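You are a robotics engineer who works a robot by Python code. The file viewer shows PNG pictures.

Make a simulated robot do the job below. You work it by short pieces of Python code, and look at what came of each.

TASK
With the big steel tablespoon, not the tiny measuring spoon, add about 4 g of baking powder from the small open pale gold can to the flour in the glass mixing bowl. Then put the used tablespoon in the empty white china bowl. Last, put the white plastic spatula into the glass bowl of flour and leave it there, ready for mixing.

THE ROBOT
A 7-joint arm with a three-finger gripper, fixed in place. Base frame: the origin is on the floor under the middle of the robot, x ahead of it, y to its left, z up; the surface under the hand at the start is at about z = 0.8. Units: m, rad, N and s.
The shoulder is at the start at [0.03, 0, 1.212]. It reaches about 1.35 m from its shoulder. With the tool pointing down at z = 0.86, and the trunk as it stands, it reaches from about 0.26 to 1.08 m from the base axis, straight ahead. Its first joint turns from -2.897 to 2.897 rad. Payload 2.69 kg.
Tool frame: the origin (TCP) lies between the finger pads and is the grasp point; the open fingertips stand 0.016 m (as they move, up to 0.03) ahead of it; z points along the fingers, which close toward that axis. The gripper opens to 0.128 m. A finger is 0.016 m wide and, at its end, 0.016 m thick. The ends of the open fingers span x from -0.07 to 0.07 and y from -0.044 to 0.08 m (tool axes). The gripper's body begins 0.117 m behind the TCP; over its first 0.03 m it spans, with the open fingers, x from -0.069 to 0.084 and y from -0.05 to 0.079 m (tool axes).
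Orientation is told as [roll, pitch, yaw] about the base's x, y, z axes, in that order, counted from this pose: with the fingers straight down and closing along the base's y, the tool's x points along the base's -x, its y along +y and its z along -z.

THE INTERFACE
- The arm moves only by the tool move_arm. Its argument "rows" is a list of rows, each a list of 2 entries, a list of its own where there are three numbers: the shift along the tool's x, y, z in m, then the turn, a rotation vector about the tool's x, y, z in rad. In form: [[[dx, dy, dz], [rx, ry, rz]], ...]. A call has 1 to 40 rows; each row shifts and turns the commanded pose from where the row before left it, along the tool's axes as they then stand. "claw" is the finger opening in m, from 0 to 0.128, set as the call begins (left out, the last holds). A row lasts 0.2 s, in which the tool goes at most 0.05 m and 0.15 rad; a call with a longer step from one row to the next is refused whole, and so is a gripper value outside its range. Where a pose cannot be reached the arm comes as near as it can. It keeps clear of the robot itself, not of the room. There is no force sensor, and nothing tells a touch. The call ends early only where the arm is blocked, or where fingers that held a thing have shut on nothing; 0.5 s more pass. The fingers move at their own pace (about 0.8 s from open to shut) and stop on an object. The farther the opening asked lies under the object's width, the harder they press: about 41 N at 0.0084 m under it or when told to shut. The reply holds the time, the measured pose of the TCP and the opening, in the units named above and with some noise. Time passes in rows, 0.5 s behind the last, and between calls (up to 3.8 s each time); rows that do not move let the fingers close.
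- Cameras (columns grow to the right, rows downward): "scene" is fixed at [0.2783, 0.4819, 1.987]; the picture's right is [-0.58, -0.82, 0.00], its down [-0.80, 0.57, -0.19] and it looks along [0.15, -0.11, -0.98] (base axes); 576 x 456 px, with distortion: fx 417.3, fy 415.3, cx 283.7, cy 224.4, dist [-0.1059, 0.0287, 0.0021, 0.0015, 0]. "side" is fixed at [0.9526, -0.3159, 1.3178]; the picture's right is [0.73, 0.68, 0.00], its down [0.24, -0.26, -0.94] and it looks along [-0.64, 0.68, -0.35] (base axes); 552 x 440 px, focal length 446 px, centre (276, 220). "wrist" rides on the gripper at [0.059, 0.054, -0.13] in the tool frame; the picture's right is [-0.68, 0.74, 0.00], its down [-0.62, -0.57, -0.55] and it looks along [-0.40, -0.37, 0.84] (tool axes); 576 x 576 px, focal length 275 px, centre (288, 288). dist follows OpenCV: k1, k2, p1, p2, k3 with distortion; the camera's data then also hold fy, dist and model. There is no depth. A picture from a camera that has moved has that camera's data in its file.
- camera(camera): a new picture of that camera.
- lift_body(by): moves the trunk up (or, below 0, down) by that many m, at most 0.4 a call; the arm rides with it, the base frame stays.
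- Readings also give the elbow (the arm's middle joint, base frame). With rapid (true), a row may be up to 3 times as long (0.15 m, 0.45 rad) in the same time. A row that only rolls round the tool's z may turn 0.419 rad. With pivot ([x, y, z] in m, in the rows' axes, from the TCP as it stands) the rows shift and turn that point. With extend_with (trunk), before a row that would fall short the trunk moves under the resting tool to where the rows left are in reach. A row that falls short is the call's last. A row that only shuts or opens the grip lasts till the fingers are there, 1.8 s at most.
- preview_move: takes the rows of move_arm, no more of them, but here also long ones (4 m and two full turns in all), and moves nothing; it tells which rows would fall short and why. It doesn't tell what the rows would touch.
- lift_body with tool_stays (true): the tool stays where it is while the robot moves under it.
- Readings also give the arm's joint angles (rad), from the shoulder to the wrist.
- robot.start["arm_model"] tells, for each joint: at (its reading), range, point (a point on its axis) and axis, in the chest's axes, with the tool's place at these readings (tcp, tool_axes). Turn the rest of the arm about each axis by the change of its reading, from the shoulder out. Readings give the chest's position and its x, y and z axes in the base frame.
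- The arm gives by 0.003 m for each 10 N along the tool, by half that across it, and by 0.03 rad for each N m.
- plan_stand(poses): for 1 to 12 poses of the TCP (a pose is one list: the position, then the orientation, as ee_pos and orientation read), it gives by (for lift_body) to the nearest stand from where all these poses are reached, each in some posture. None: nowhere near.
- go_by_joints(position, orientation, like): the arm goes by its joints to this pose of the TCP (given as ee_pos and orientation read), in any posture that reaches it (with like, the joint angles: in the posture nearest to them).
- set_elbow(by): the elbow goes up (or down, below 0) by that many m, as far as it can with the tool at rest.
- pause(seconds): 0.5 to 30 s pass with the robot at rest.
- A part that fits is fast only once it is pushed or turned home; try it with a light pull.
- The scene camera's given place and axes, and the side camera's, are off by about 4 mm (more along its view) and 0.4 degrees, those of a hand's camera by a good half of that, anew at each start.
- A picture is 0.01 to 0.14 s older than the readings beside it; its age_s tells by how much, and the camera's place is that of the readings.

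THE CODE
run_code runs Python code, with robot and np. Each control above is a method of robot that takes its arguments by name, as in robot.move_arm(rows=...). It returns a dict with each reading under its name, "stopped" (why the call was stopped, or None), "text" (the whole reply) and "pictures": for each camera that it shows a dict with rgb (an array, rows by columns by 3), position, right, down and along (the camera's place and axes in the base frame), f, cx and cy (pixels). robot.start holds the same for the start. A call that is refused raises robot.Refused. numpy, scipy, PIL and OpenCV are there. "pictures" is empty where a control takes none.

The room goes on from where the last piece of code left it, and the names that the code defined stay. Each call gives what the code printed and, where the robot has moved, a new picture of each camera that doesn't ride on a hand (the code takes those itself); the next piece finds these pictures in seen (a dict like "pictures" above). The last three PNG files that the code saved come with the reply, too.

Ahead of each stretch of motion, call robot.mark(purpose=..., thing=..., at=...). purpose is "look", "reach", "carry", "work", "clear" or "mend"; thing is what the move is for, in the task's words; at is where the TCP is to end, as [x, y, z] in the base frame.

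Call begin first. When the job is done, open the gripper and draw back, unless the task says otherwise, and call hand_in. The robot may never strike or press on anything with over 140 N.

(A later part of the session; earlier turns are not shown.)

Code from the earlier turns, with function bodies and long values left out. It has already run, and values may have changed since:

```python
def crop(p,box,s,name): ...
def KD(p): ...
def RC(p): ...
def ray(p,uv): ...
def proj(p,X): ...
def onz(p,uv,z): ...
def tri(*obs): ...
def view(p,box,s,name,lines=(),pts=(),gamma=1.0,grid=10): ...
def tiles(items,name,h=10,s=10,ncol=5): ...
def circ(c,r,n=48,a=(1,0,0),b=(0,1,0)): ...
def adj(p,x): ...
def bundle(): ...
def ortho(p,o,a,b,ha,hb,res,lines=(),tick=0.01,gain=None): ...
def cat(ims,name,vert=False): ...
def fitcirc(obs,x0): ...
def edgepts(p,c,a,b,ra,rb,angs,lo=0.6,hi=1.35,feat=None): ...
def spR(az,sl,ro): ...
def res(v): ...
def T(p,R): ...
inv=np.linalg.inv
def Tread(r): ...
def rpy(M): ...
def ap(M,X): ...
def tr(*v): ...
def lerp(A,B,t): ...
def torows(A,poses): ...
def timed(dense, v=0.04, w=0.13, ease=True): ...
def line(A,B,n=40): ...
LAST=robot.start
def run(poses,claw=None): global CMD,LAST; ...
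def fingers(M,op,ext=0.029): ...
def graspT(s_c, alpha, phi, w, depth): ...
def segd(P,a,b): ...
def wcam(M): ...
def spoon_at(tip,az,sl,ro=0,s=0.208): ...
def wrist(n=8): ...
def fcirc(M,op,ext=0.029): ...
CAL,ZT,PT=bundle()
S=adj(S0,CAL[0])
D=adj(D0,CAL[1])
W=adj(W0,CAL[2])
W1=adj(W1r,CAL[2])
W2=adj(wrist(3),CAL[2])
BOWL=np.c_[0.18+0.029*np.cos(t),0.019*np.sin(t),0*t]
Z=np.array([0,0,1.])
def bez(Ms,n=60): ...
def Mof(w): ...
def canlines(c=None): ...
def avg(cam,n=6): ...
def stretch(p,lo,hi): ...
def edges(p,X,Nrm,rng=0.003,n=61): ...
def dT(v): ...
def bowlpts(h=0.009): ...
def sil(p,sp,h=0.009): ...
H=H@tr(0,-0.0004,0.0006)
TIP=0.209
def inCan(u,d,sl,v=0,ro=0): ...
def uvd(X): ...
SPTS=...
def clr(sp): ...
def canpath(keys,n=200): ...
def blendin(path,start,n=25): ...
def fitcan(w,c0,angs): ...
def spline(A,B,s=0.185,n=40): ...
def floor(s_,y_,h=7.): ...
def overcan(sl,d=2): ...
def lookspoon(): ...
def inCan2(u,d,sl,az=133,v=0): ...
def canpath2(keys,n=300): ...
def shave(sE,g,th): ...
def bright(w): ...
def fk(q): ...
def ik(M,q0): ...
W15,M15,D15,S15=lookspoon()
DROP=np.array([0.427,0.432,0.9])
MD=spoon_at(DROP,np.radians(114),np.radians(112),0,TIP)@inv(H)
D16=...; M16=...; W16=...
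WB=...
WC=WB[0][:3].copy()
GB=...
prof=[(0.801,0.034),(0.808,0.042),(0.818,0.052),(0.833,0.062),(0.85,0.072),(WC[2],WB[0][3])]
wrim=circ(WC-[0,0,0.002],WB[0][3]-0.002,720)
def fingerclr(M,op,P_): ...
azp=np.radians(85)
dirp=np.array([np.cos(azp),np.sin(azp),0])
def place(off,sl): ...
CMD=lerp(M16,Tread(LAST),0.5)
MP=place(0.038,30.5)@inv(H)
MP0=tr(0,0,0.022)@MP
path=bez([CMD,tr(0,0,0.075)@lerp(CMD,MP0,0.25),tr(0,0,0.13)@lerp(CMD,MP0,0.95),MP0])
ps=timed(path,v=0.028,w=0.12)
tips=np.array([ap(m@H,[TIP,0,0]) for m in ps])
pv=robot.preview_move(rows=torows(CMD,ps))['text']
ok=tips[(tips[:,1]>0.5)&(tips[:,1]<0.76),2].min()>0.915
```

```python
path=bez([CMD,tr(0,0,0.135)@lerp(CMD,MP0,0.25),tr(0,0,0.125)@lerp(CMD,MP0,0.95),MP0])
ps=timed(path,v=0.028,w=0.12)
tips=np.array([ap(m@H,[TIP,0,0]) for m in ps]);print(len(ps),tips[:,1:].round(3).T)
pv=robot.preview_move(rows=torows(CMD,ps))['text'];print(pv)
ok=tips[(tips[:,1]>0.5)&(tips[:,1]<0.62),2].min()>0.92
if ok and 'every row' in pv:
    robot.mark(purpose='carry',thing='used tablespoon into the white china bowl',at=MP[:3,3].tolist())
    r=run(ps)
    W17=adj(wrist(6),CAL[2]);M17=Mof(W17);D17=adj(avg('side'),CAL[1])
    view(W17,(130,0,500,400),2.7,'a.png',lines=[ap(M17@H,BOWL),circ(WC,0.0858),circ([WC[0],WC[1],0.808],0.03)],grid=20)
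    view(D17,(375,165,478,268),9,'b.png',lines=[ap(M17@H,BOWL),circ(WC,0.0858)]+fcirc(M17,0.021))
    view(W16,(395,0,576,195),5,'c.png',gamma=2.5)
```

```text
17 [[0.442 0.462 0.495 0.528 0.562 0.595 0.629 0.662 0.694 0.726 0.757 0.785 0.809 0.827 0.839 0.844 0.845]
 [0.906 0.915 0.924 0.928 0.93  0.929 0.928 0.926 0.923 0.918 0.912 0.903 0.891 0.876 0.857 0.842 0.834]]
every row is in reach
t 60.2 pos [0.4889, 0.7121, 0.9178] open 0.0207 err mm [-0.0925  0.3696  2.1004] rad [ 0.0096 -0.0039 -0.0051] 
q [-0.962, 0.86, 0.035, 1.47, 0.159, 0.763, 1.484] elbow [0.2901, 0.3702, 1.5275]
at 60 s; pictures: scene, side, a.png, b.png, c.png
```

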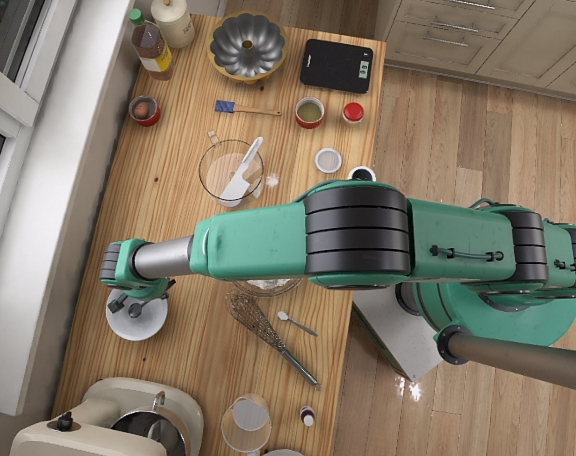

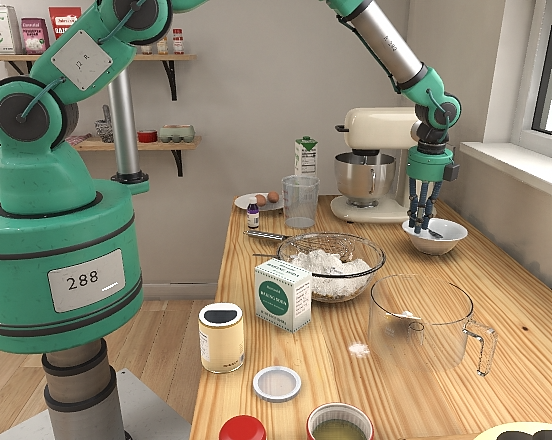

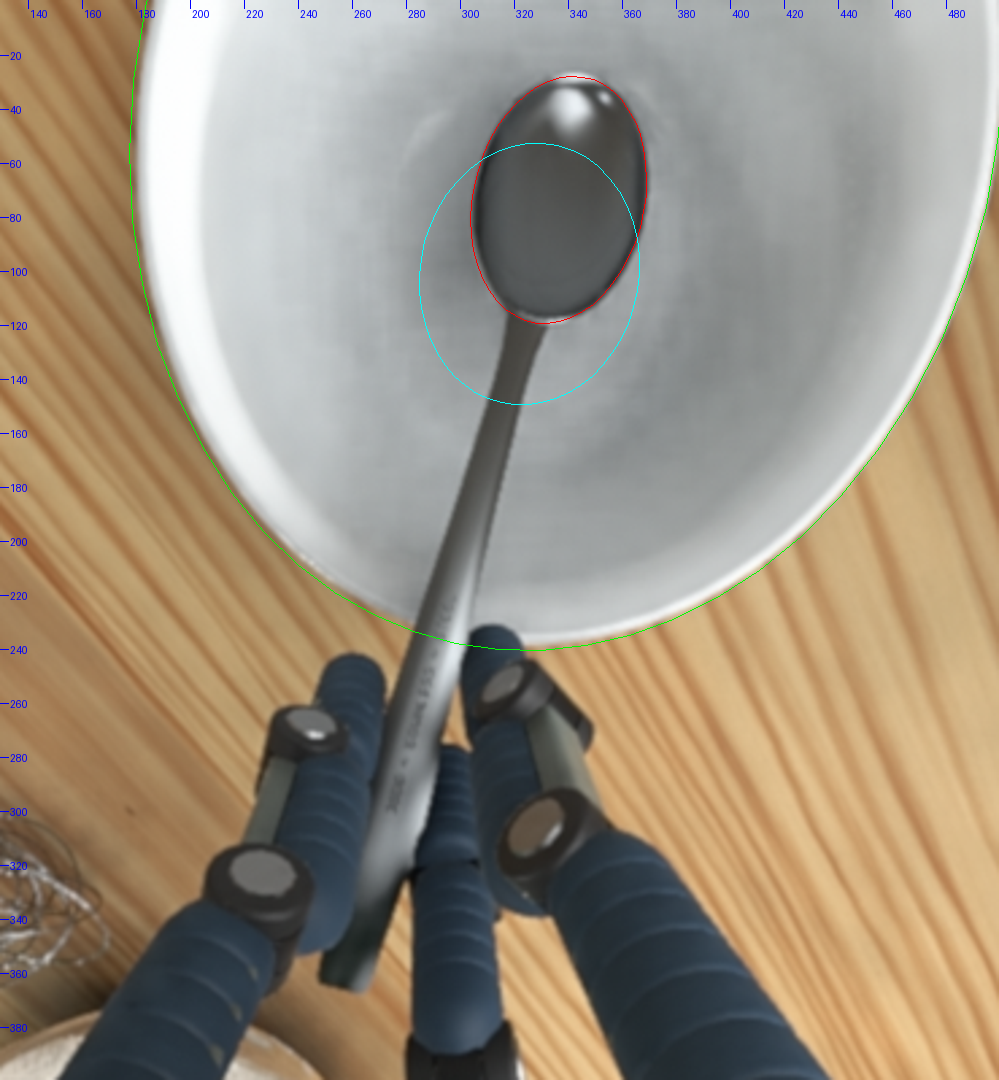

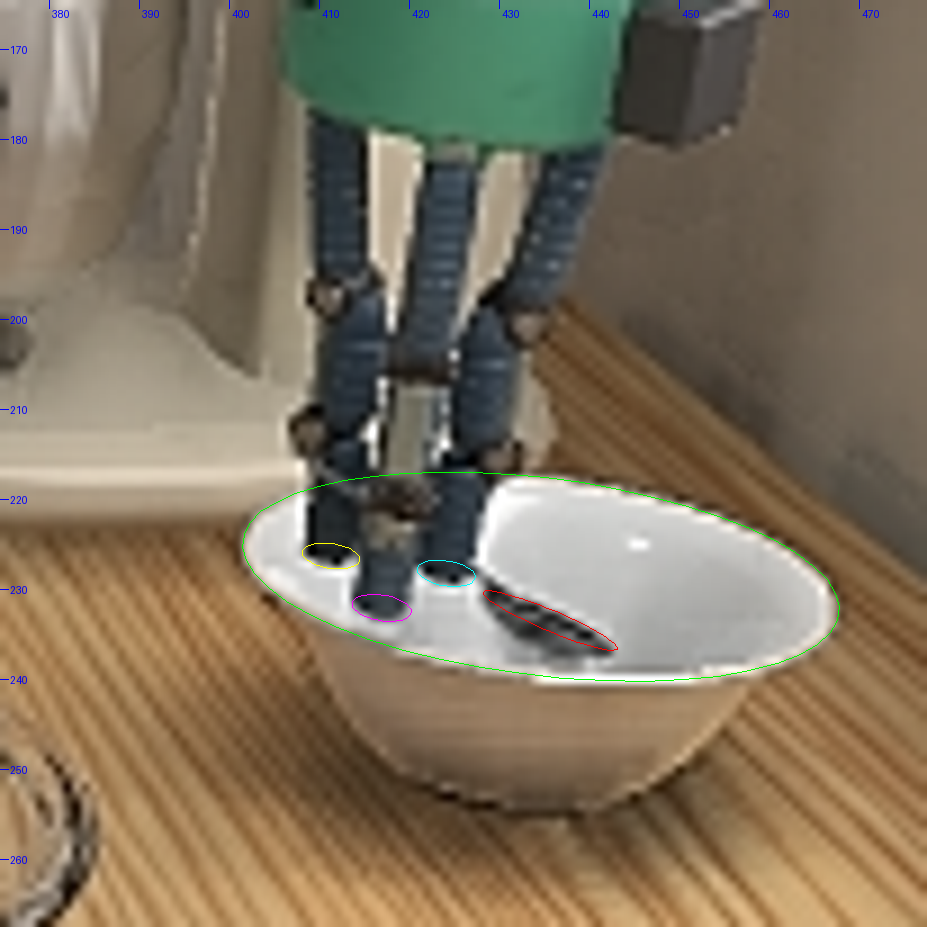

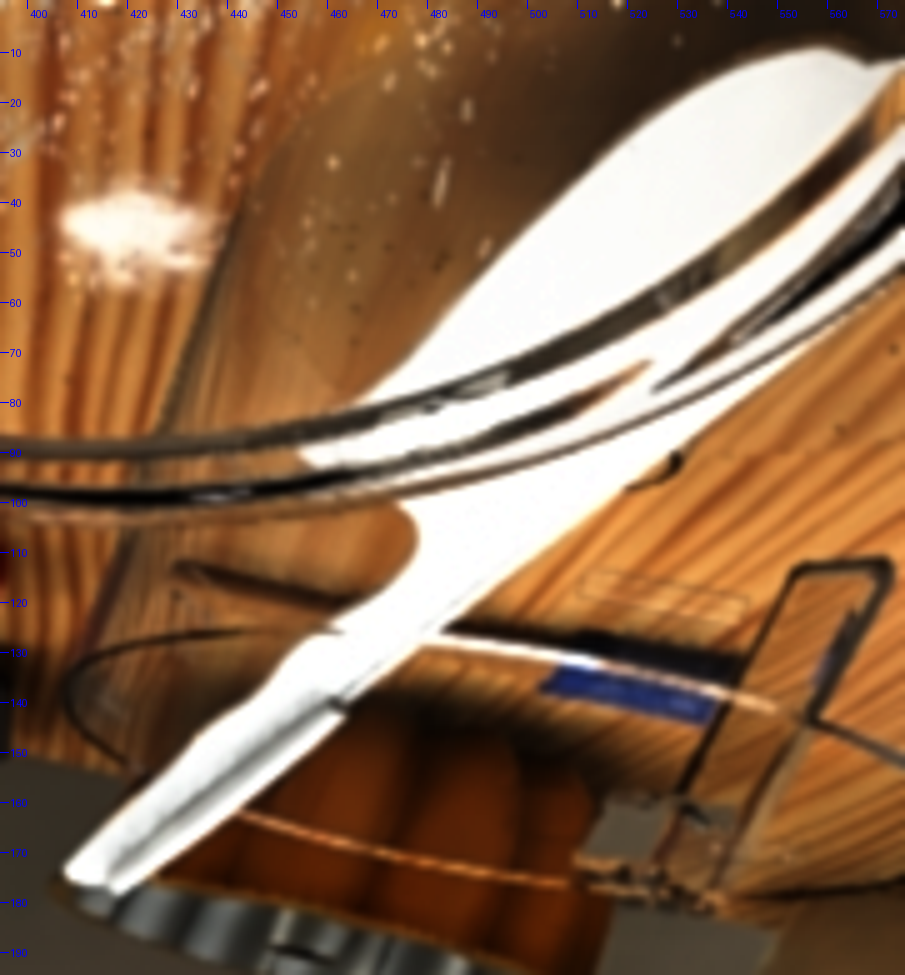

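```python
CMD=lerp(M17,Tread(LAST),0.5)
MP1=tr(0.001,0.002,0.0015)@MP
r=run(timed(line(CMD,MP1),v=0.012))
robot.mark(purpose='clear',thing='used tablespoon in the white china bowl',at=(MP1[:3,3]+[0,0,0.07]).tolist())
r=run([CMD,CMD],claw=0.046)
W18=adj(wrist(6),CAL[2]);M18=Mof(W18);D18=adj(avg('side'),CAL[1]);S18=adj(avg('scene',16),CAL[0])
view(W18,(130,0,500,400),2.7,'a.png',lines=[ap(M18@H,BOWL),circ(WC,0.0858)],grid=20)
view(D18,(375,165,478,268),9,'b.png')
print('end',tri((W1,(489,227)),(W16,(411,176.5)),(W,(254,174.3)),(S18,(260.5,136.7))))
print('rib end',tri((W1,(362,187)),(W16,(463,142)),(W2,(389,213))))
print('corner',tri((W1,(301,234.8)),(W16,(453.5,90.5)),(W2,(305,268.5)),(W,(270,47))))
print('tip',tri((W1,(204,144.5)),(W2,(181,156)),(W,(348,0))))
print('notch',tri((W1,(318,199)),(W16,(478,108)),(W2,(328,225)),(W,(293.6,70))))
print('bump',tri((W1,(347,212)),(W16,(455,128)),(W2,(371,243.5)),(W,(280.5,91))))
```

```text
t 61.5 pos [0.4898, 0.7131, 0.899] open 0.0207 err mm [-0.4137 -0.4505  0.3328] rad [0.0016 0.0069 0.004 ] 
q [-0.958, 0.878, 0.047, 1.464, 0.176, 0.733, 1.473] elbow [0.2946, 0.3765, 1.5184]
t 62.4 pos [0.49, 0.7135, 0.899] open 0.046 err mm [-0.3362 -0.0104  0.3522] rad [0.0016 0.0069 0.004 ] 
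q [-0.96, 0.88, 0.047, 1.463, 0.176, 0.733, 1.475] elbow [0.2946, 0.3765, 1.5184]
end (array([0.679 , 0.2653, 0.9248]), [0.0003, 0.0002, 0.0009, 0.0012])
rib end (array([0.6624, 0.3439, 0.8824]), [0.0005, 0.0002, 0.0006])
corner (array([0.6035, 0.3568, 0.8511]), [0.0005, 0.0019, 0.0007, 0.002])
tip (array([0.6304, 0.456 , 0.806 ]), [0.0004, 0.0009, 0.0013])
notch (array([0.6383, 0.3622, 0.857 ]), [0.0018, 0.0019, 0.0019, 0.0023])
bump (array([0.6422, 0.3396, 0.8741]), [0.0014, 0.0017, 0.0022, 0.0003])
at 62 s; pictures: scene, side, a.png, b.png
```

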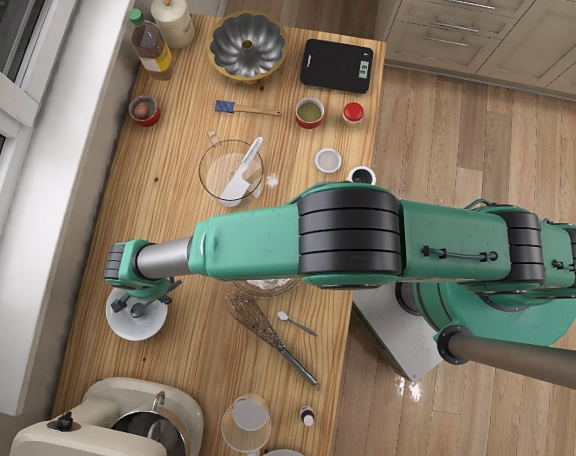

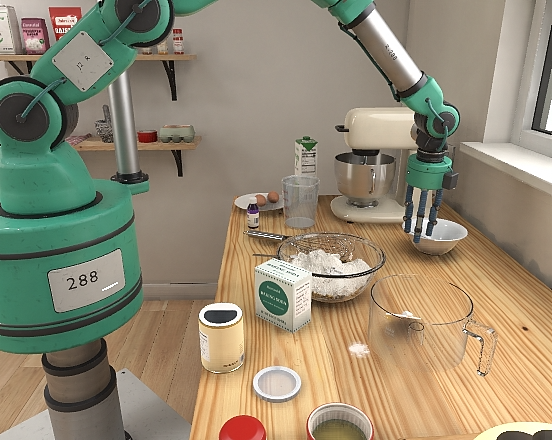

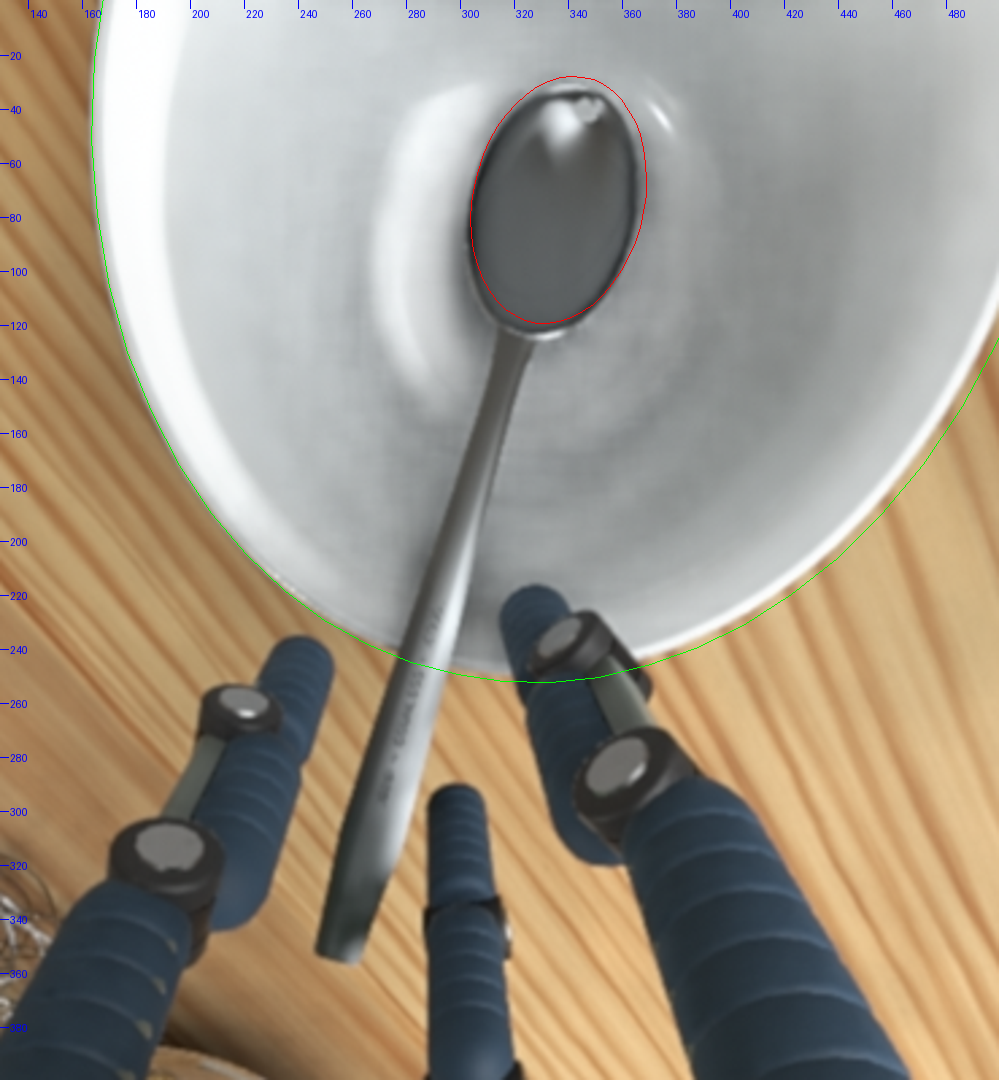

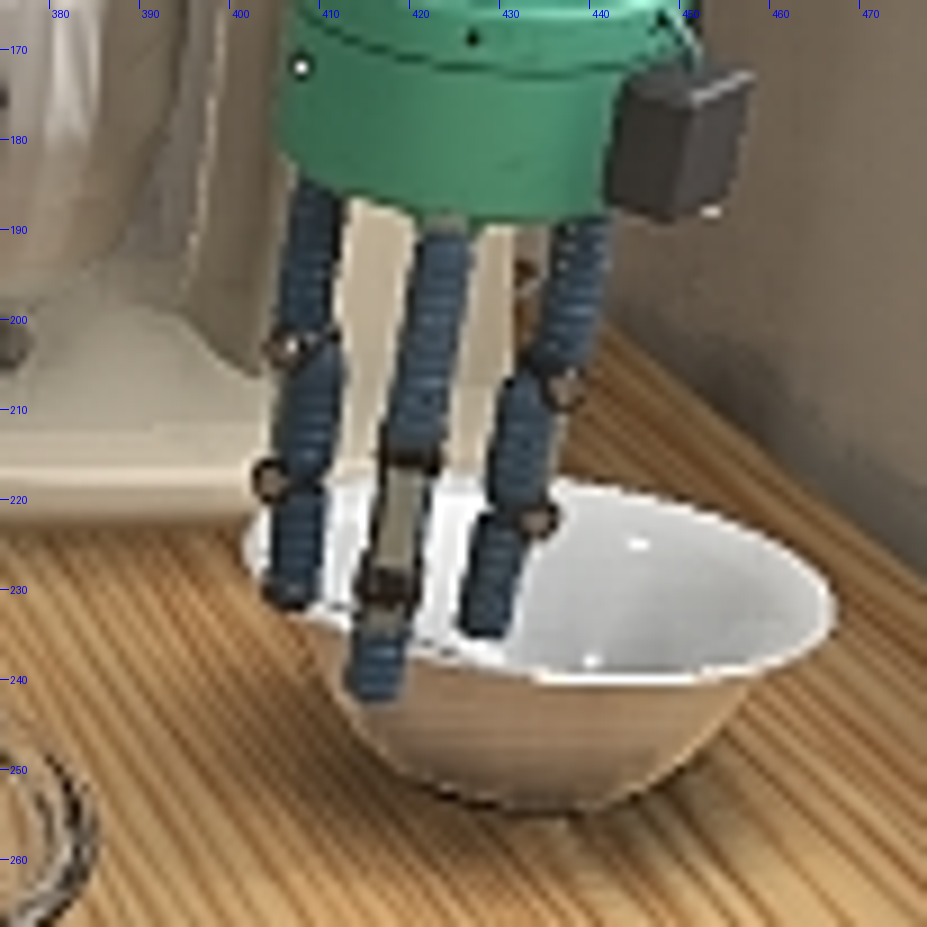

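```python
Pp=np.array([[0.679,0.2653,0.9238],[0.6304,0.456,0.806],[0.6035,0.3568,0.8525],[0.6383,0.3622,0.859],[0.6422,0.3396,0.8741]])
n_=np.linalg.svd(Pp-Pp.mean(0))[2][2];n_*=np.sign(n_[2]);print(n_,(Pp-Pp.mean(0))@n_)
def onplane(p,uv,o,n):
    c,d=ray(p,uv);return c+d*((o-c)@n)/(d@n)
e1=onplane(W1,(225,147.5),Pp.mean(0),n_);e2=onplane(W1,(355,182.5),Pp.mean(0),n_)
a_=(e1-e2)/np.linalg.norm(e1-e2);b_=np.cross(n_,a_)
SA=T(Pp[0],np.column_stack([a_,b_,n_]));print('az',np.degrees(np.arctan2(a_[1],a_[0])),'slope',np.degrees(np.arcsin(-a_[2])),'roll',np.degrees(np.arcsin(b_[2]/np.hypot(*a_[:2]))))
def gam(p,g): q=dict(p);q['rgb']=(255*(p['rgb']/255.)**g).astype(np.uint8);return q
cat([ortho(gam(p,2.2),SA[:3,3],a_,b_,(-.01,.24),(-.025,.06),0.00025) for p in (W1,W,W16,S18)],'a.png',True)
JUG=fitcirc([(S,[(198.8,169),(230,139.6),(262.3,168),(230,200),(213.5,145),(252,191),(208,190.5)]),(D,[(371,291.5),(472,306),(435,323.8),(450,283),(400,274),(385,310),(466.5,316)]),(W,[(234.3,55),(410.5,42),(316,161.6),(278,150),(352,152)]),(W1,[(172,145),(451,115),(434,198),(315,290.5),(217,256)])],[0.66,0.38,0.9,0.087]);print('jug',JUG)
rim=circ(JUG[0][:3],JUG[0][3],720);q=ap(inv(SA),rim)
for y_ in(-0.012,0,0.012): print(q[np.argmin(np.where(q[:,0]<0.1,abs(q[:,1]-y_),9))])
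view(gam(D18,1.8),(385,300,430,330),22,'b.png',grid=5)
```

```text
[-0.2407  0.4658  0.8515] [-0.0002 -0.     -0.0002 -0.0005  0.0009]
az 105.13823052892683 slope 31.03959005787331 roll -6.357379678913502
jug (array([0.6564, 0.3832, 0.9004, 0.0875]), np.float64(0.001972701421876874))
[ 0.0397 -0.0121 -0.0048]
[ 0.04   -0.     -0.0033]
[ 0.0417  0.0118 -0.0009]
at 62 s; pictures: a.png, b.png
```

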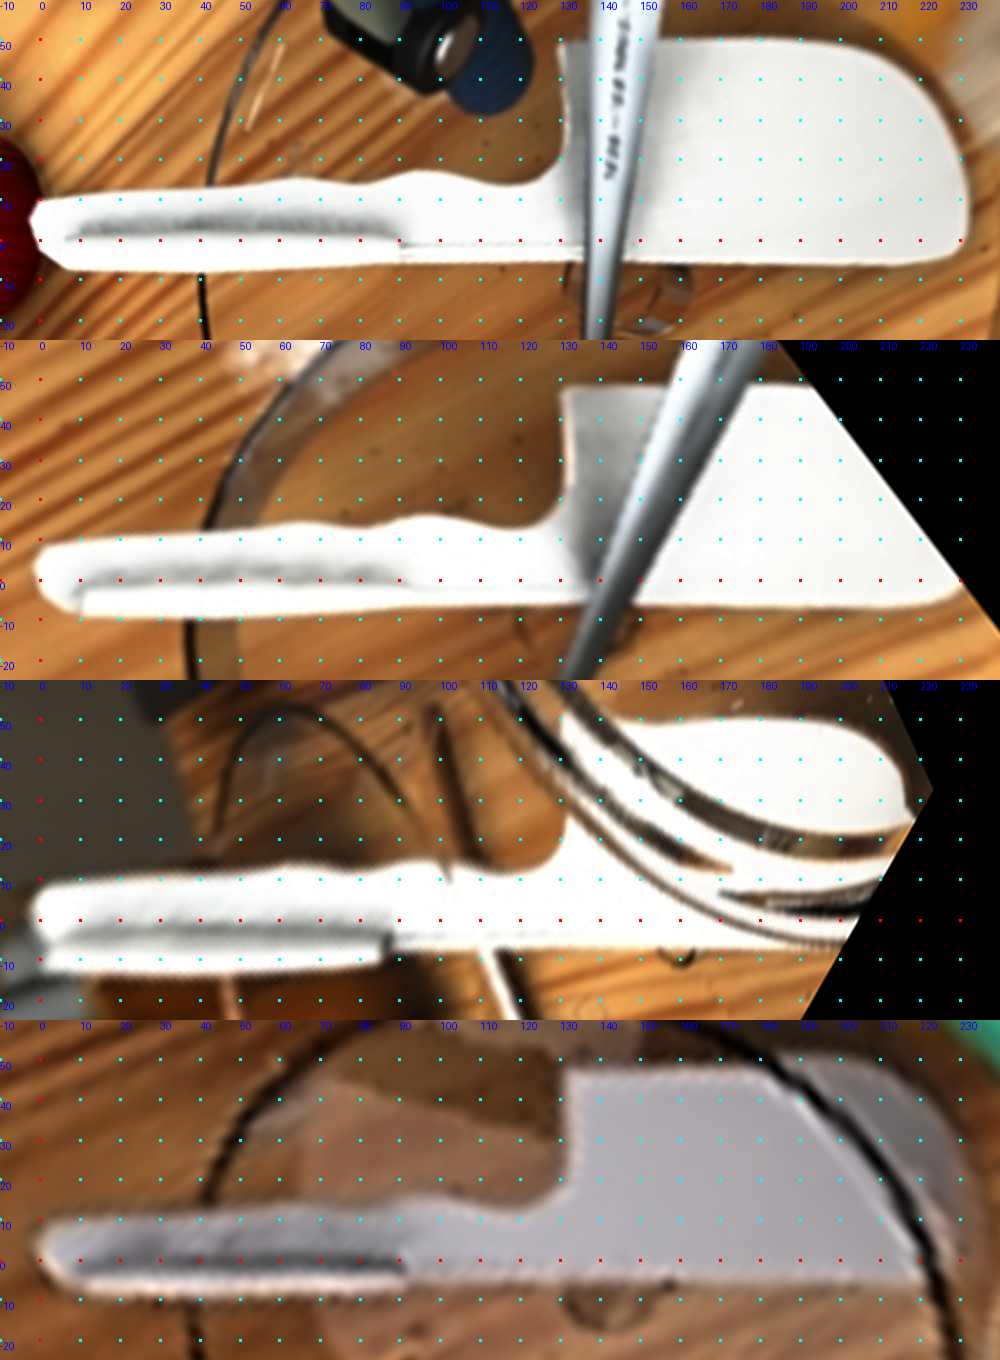

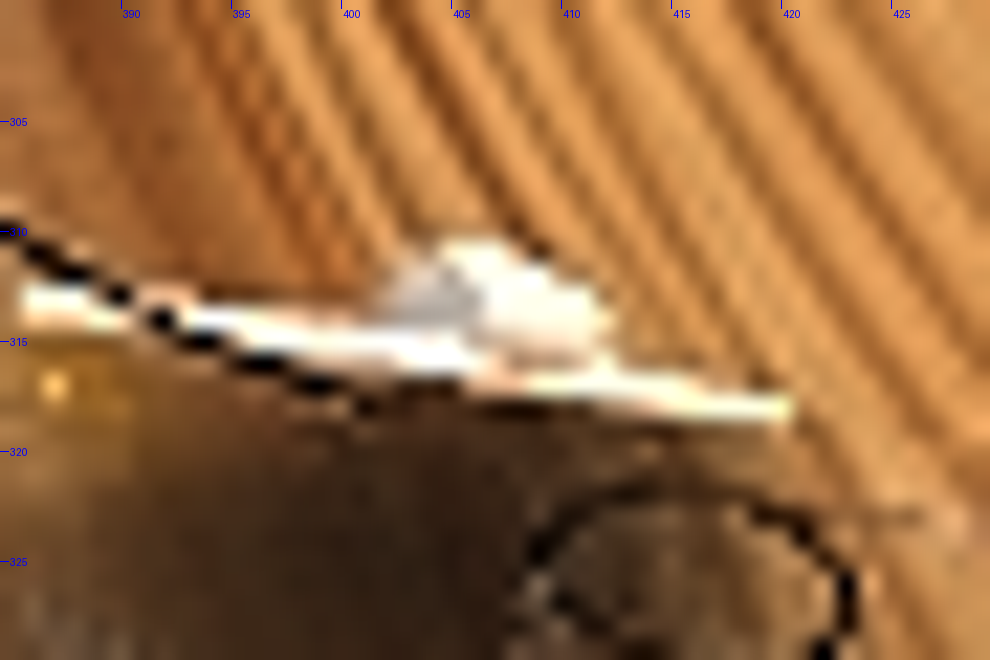

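```python
SA=SA@tr(0,0.0035,0)
al2=np.radians(80)
G2=graspT(0.083,al2,np.radians(60),0.0205,0.029-0.0075-0.021/np.tan(al2))
MG2=SA@G2
jw=np.vstack([circ([*JUG[0][:2],z_],JUG[0][3]-0.001,720) for z_ in np.arange(0.86,0.9011,0.002)])
print('post',tri((W1,(294,157)),(D,(416,325.8))))
post=np.vstack([circ([*JUG[0][:2],0.857],r_,100) for r_ in(0.005,0.01,0.0145)])
print('wall',fingerclr(MG2,0.046,jw),'post',fingerclr(MG2,0.046,post),MG2[:3,3],rpy(MG2))
CMD=lerp(M18,Tread(LAST),0.5)
MPRE2=MG2@tr(0,0,-0.05)
A=tr(0,0,0.03)@CMD
path=line(CMD,A)+bez([A,tr(0,0,0.09)@A,MG2@tr(0,0,-0.17),MPRE2])[1:]
ps=timed(path,v=0.042,w=0.13)
print(len(ps),[round(min(f[0][2] for f in fingers(m,0.046)),3) for m in ps])
pv=robot.preview_move(rows=torows(CMD,ps+[MG2]))['text'];print(pv)
SPAT=np.array([[0,7],[-2,0],[7,-11],[50,-11.5],[90,-9.5],[222,-9.5],[231,-5],[231,10],[224,30],[212,42],[195,46],[130,46],[131,20],[126,12],[115,10],[96,13],[80,10.3],[65,11.5],[40,9.5],[0,7]])*1e-3;SPAT=np.c_[SPAT,np.zeros(len(SPAT))]
if 'every row' in pv:
    robot.mark(purpose='reach',thing='white plastic spatula',at=MG2[:3,3].tolist())
    r=run(ps)
    W19=adj(wrist(8),CAL[2]);M19=Mof(W19);D19=adj(avg('side'),CAL[1]);S19=adj(avg('scene'),CAL[0])
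    view(W19,(130,40,450,420),2.8,'a.png',lines=[ap(SA,SPAT),rim]+fcirc(MG2,0.046),grid=20,gamma=1.5)
    GC=GB[0][:3]
    view(D19,(268,215,440,330),7,'b.png',lines=[circ([GC[0],GC[1],z_],r_) for z_,r_ in [(0.801,0.05),(0.812,0.07),(0.83,0.088),(0.85,0.101),(0.875,0.111)]])
    view(S19,(95,195,325,350),5,'c.png')
```

```text
post (array([0.6558, 0.3872, 0.8345]), [0.001, 0.001])
wall [50.9  2.  13.7] post [ 6.8 59.6 43.7] [0.6593 0.3404 0.8978] [-0.2774 -0.2652 -0.1826]
14 [np.float64(0.88), np.float64(0.907), np.float64(0.938), np.float64(0.958), np.float64(0.969), np.float64(0.976), np.float64(0.98), np.float64(0.981), np.float64(0.978), np.float64(0.972), np.float64(0.96), np.float64(0.94), np.float64(0.921), np.float64(0.909)]
every row is in reach
t 65.7 pos [0.6489, 0.3552, 0.9449] open 0.046 err mm [ 0.1517 -1.181  -0.4896] rad [-0.0017 -0.002   0.003 ] 
q [-0.665, 0.62, 0.178, 1.735, -0.585, 0.735, 1.353] elbow [0.336, 0.24, 1.597]
at 66 s; pictures: scene, side, a.png, b.png, c.png
```

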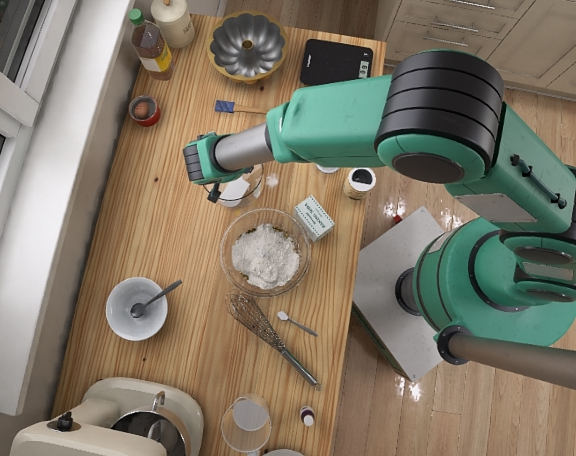

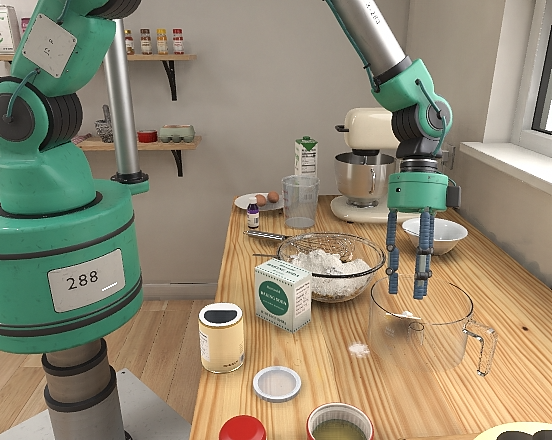

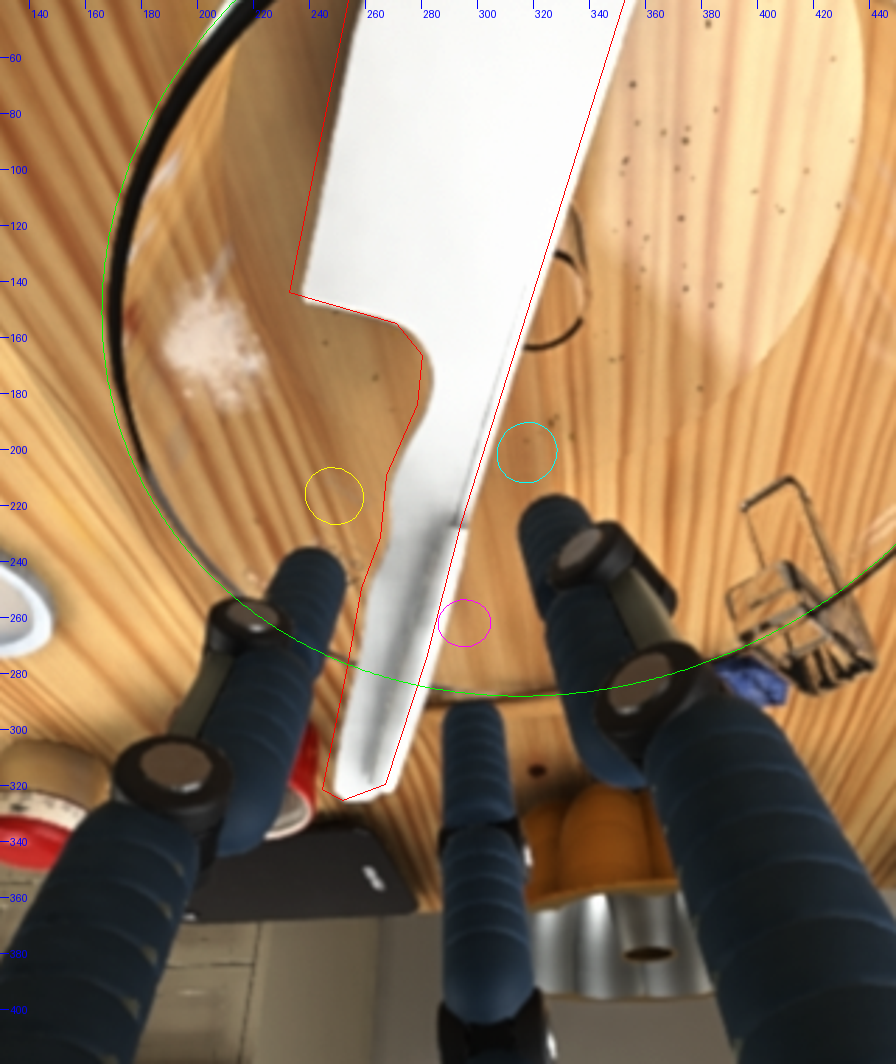

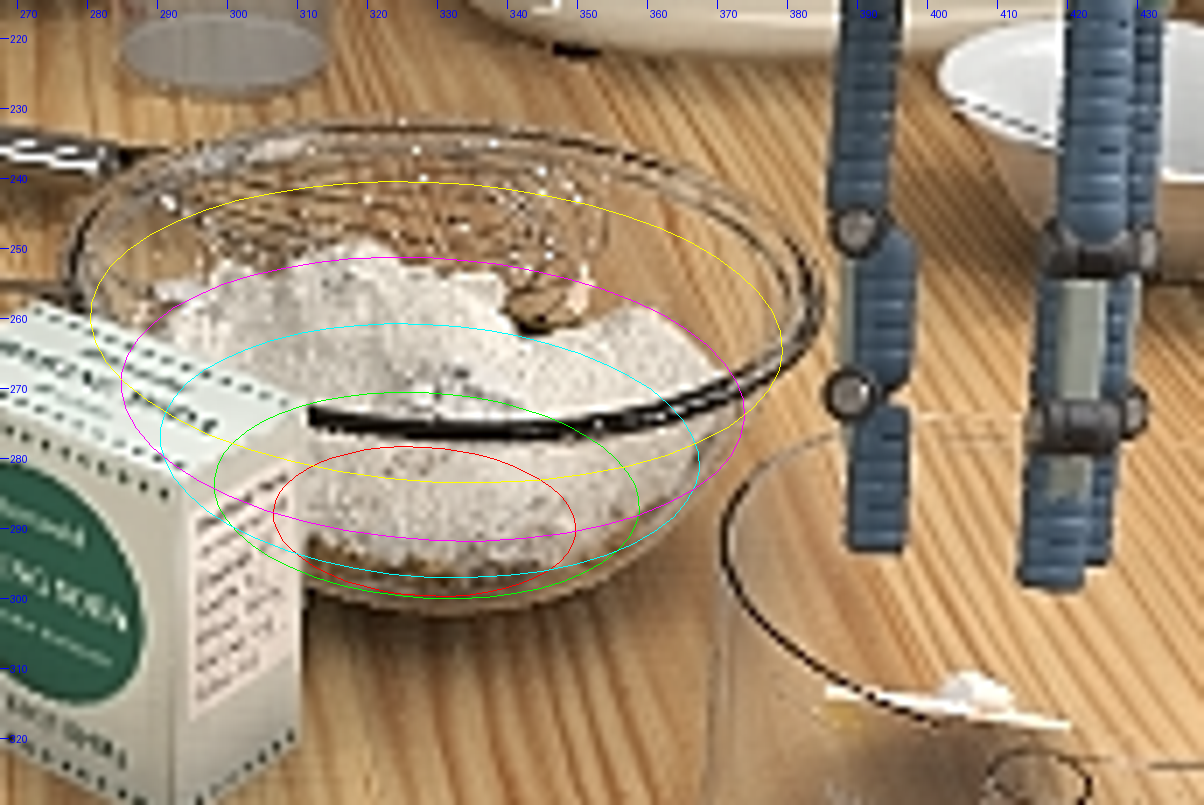

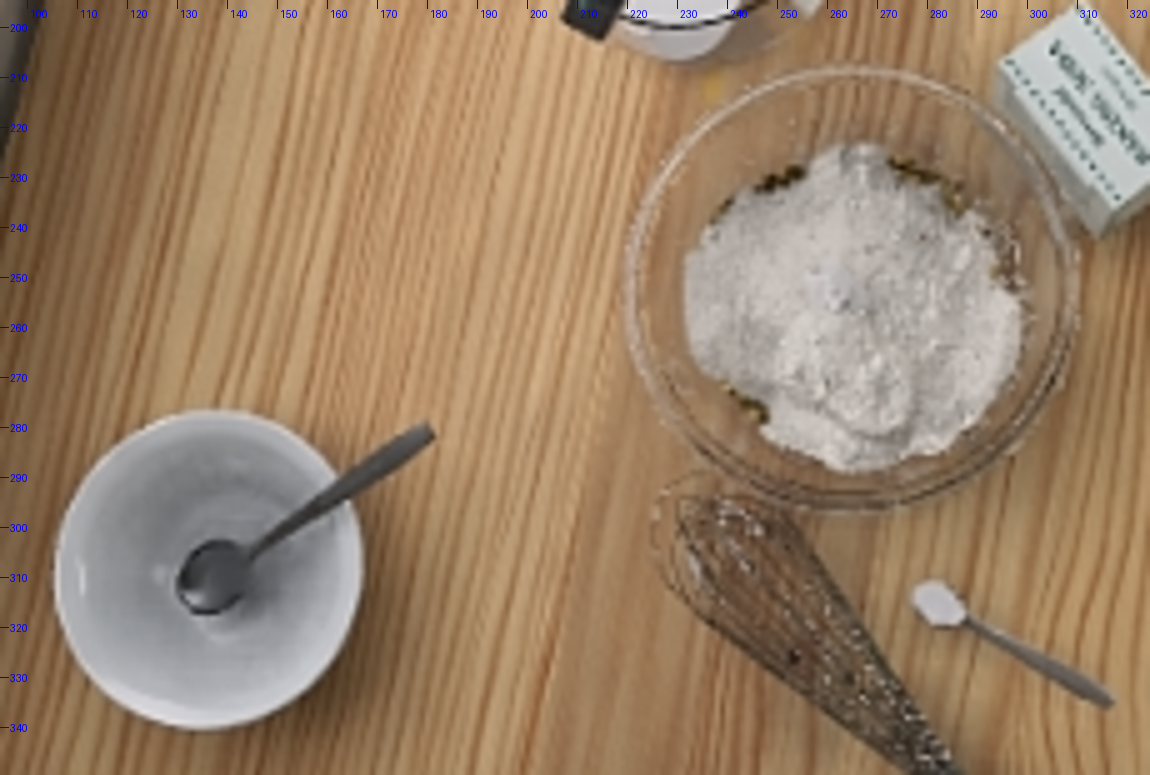

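```python
SA=SA@tr(-0.0008,-0.0018,0)
G2=graspT(0.0845,al2,np.radians(60),0.0205,0.029-0.008-0.021/np.tan(al2));MG2=SA@G2
print('wall',fingerclr(MG2,0.046,jw))
CMD=lerp(M19,Tread(LAST),0.5)
robot.mark(purpose='reach',thing='white plastic spatula',at=MG2[:3,3].tolist())
r=run(timed(line(CMD,MG2),v=0.016))
W20=adj(wrist(3),CAL[2])
if not r['stopped']: r=run([CMD,CMD],claw=0.026)
W21=adj(wrist(6),CAL[2]);M21=Mof(W21);D21=adj(avg('side'),CAL[1])
view(W20,(160,0,420,400),2.6,'a.png',lines=[ap(SA,SPAT),rim],grid=20,gamma=1.5)
view(W21,(160,0,420,400),2.6,'b.png',lines=[ap(SA,SPAT),rim],grid=20,gamma=1.5)
view(D21,(355,250,500,385),7,'c.png',lines=[rim])
```

```text
wall [50.7  2.  15.2]
t 67.4 pos [0.6607, 0.3415, 0.8955] open 0.046 err mm [0.7166 0.4914 1.3943] rad [-0.0021  0.0005 -0.0027] 
q [-0.642, 0.672, 0.211, 1.709, -0.63, 0.679, 1.381] elbow [0.3606, 0.2507, 1.5679]
t 68.3 pos [0.6608, 0.3417, 0.8964] open 0.0345 err mm [0.4208 0.4646 0.5158] rad [-0.0001  0.0005 -0.0027] 
q [-0.642, 0.672, 0.213, 1.71, -0.632, 0.679, 1.382] elbow [0.3606, 0.2507, 1.5679]
at 68 s; pictures: scene, side, a.png, b.png, c.png
```

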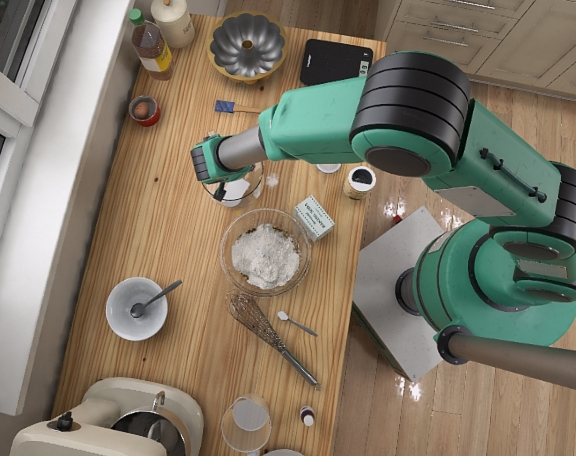

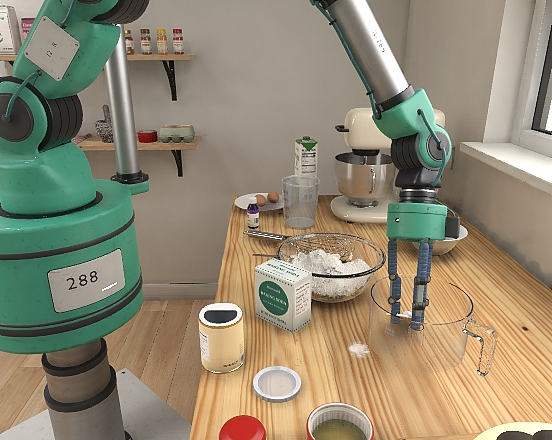

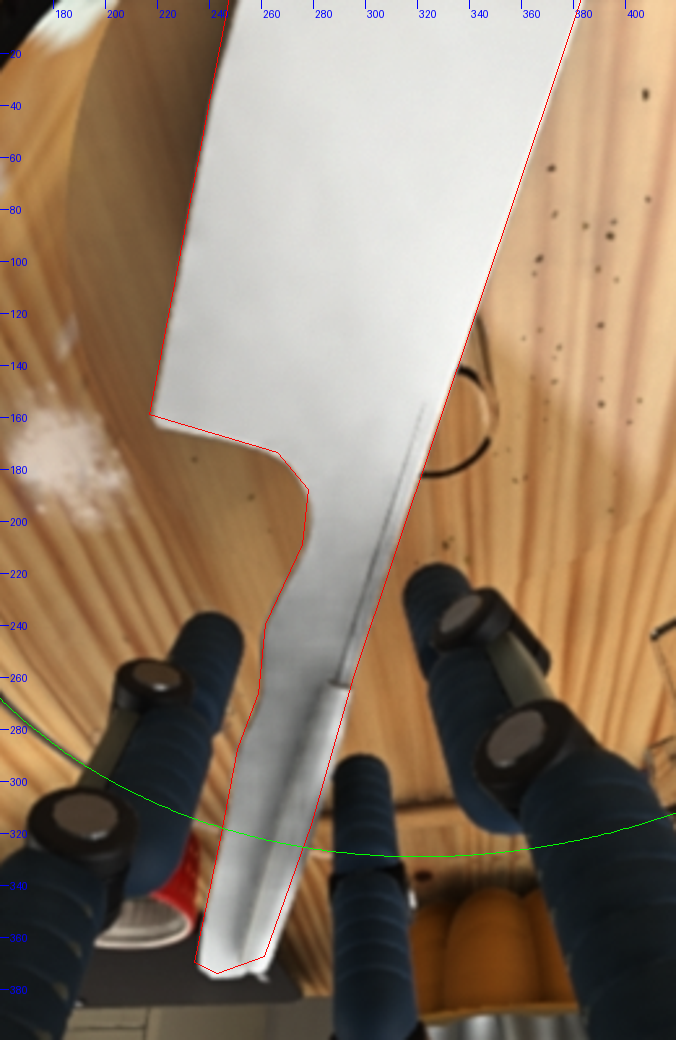

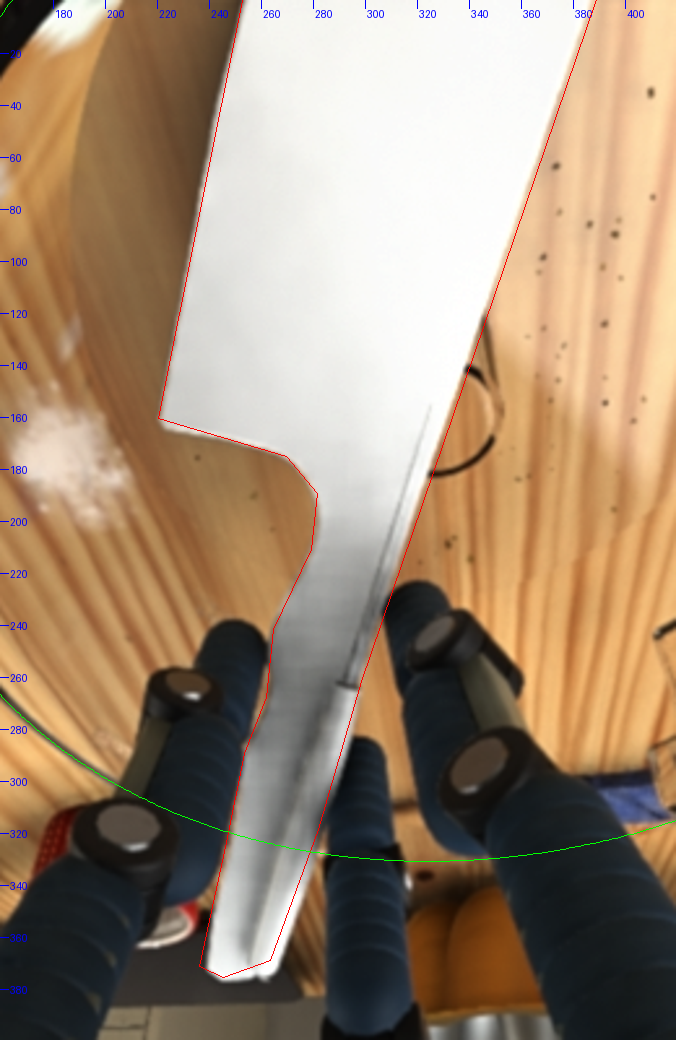

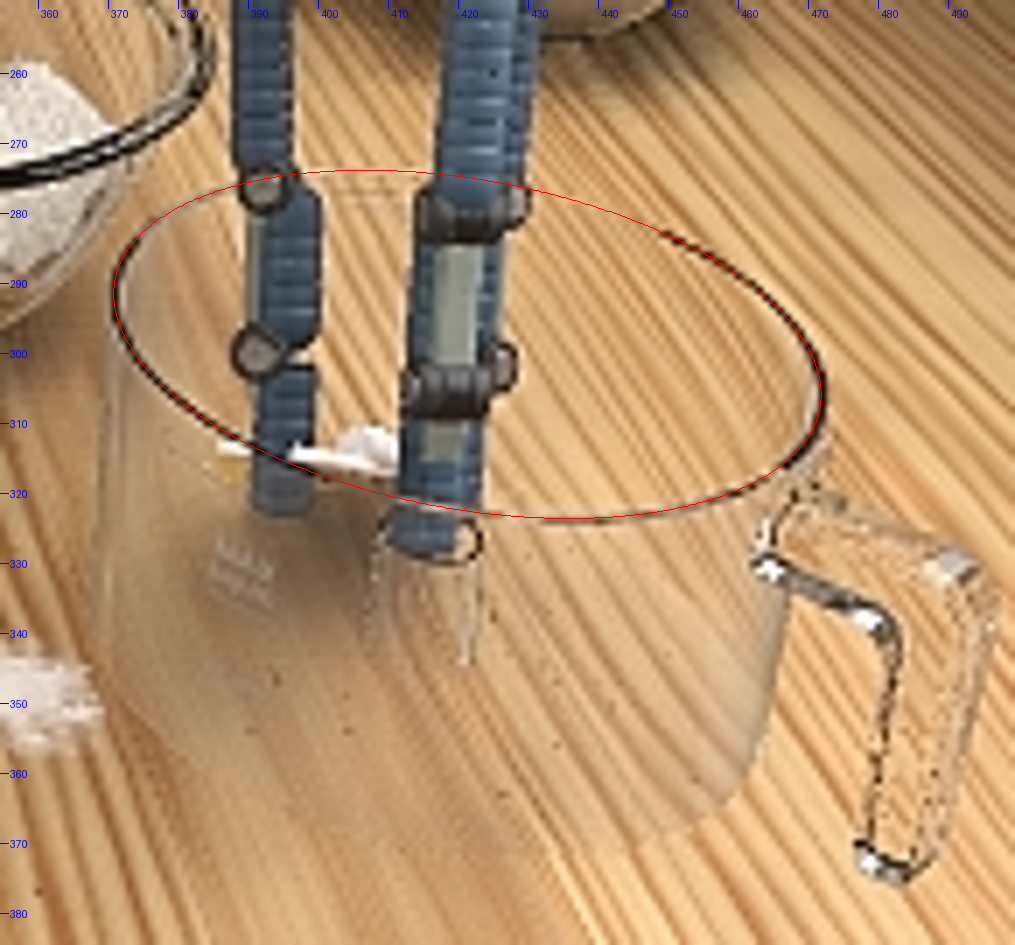

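```python
CMD=lerp(M21,Tread(LAST),0.5);H2=inv(CMD)@SA
az2=np.radians(138);d2=np.array([np.cos(az2),np.sin(az2),0]);l2=np.cross(Z,d2)
def inBowl(al_,z_,sl): return spoon_at(np.r_[GC[:2],z_]+d2*al_*1e-3-l2*0.006,az2,np.radians(sl),np.radians(-2),0.231)@inv(H2)
gz=[0.807,0.815,0.83,0.85,0.875,0.893];gr=[0.05,0.07,0.085,0.096,0.106,0.112]
gw=np.vstack([circ([*GC[:2],z_],np.interp(z_,gz,gr),500) for z_ in np.arange(0.807,0.8931,0.002)]+[circ([*GC[:2],0.896],r_,700) for r_ in(0.114,0.117,0.12)])
from scipy.spatial import cKDTree
SD=np.vstack([np.linspace(a,b,25) for a,b in zip(SPAT[:-1],SPAT[1:])])+[0,0,-0.002];tg=cKDTree(gw);tj=cKDTree(jw)
KB=np.array([(12,0.880,32),(24,0.860,31),(46,0.844,26.5),(68,0.833,20.3)])
for k in KB: m=inBowl(*k);print(k,fingerclr(m,0.0345,gw),fingerclr(m,0.048,gw),round(tg.query(ap(m@H2,SD))[0].min(),4))
MB0=inBowl(*KB[0])
A=tr(0.002,-0.004,0.085)@CMD
path=line(CMD,A)+bez([A,tr(0,0,0.075)@A,tr(0,0,0.09)@lerp(A,MB0,0.75),MB0])[1:]
ps=timed(path,v=0.03,w=0.12)
cl=[(round(tj.query(ap(m@H2,SD))[0].min(),3),round(tg.query(ap(m@H2,SD))[0].min(),3),round(ap(m@H2,SD)[:,2].min(),3)) for m in ps];print(np.array(cl).T)
pv=robot.preview_move(rows=torows(CMD,ps+[inBowl(*KB[-1])]))['text'];print(pv)
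if 'every row' in pv and min(c[1] for c in cl)>0.018 and min(c[0] for c in cl)>0.005:
    robot.mark(purpose='carry',thing='white plastic spatula into the glass bowl of flour',at=inBowl(*KB[-1])[:3,3].tolist())
    r=run(ps)
    W22=adj(wrist(6),CAL[2]);M22=Mof(W22);D22=adj(avg('side'),CAL[1])
    view(W22,(60,0,530,420),2.4,'a.png',lines=[ap(M22@H2,SPAT),circ(GC,0.121),circ(GC,0.112)],grid=20,gamma=1.5)
    view(D22,(268,190,420,320),7,'b.png',lines=[ap(M22@H2,SPAT)])
```

```text
[12.    0.88 32.  ] [44.7 57.3 47. ] [44.3 60.9 46.7] 0.0448
[24.    0.86 31.  ] [29.8 33.7 27.5] [31.1 36.5 26.8] 0.0377
[46.     0.844 26.5  ] [31.7  8.5 15.7] [35.   8.6 14.4] 0.0224
[68.     0.833 20.3  ] [37.9  3.  22.4] [40.8 -1.9 20.7] 0.0017
[[0.007 0.022 0.01  0.011 0.016 0.036 0.055 0.073 0.087 0.093 0.092 0.087 0.083]
 [0.086 0.078 0.065 0.06  0.058 0.053 0.049 0.049 0.055 0.066 0.061 0.051 0.045]
 [0.812 0.831 0.859 0.887 0.914 0.934 0.944 0.944 0.936 0.922 0.902 0.886 0.878]]
every row is in reach
t 71.4 pos [0.4978, 0.3752, 0.9731] open 0.0345 err mm [ 1.1257  1.3138 -0.2926] rad [-0.0011  0.0004  0.0032] 
q [-0.848, 0.367, 0.288, 1.991, -0.73, 0.59, 1.155] elbow [0.2277, 0.2285, 1.662]
at 71 s; pictures: scene, side, a.png, b.png
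```

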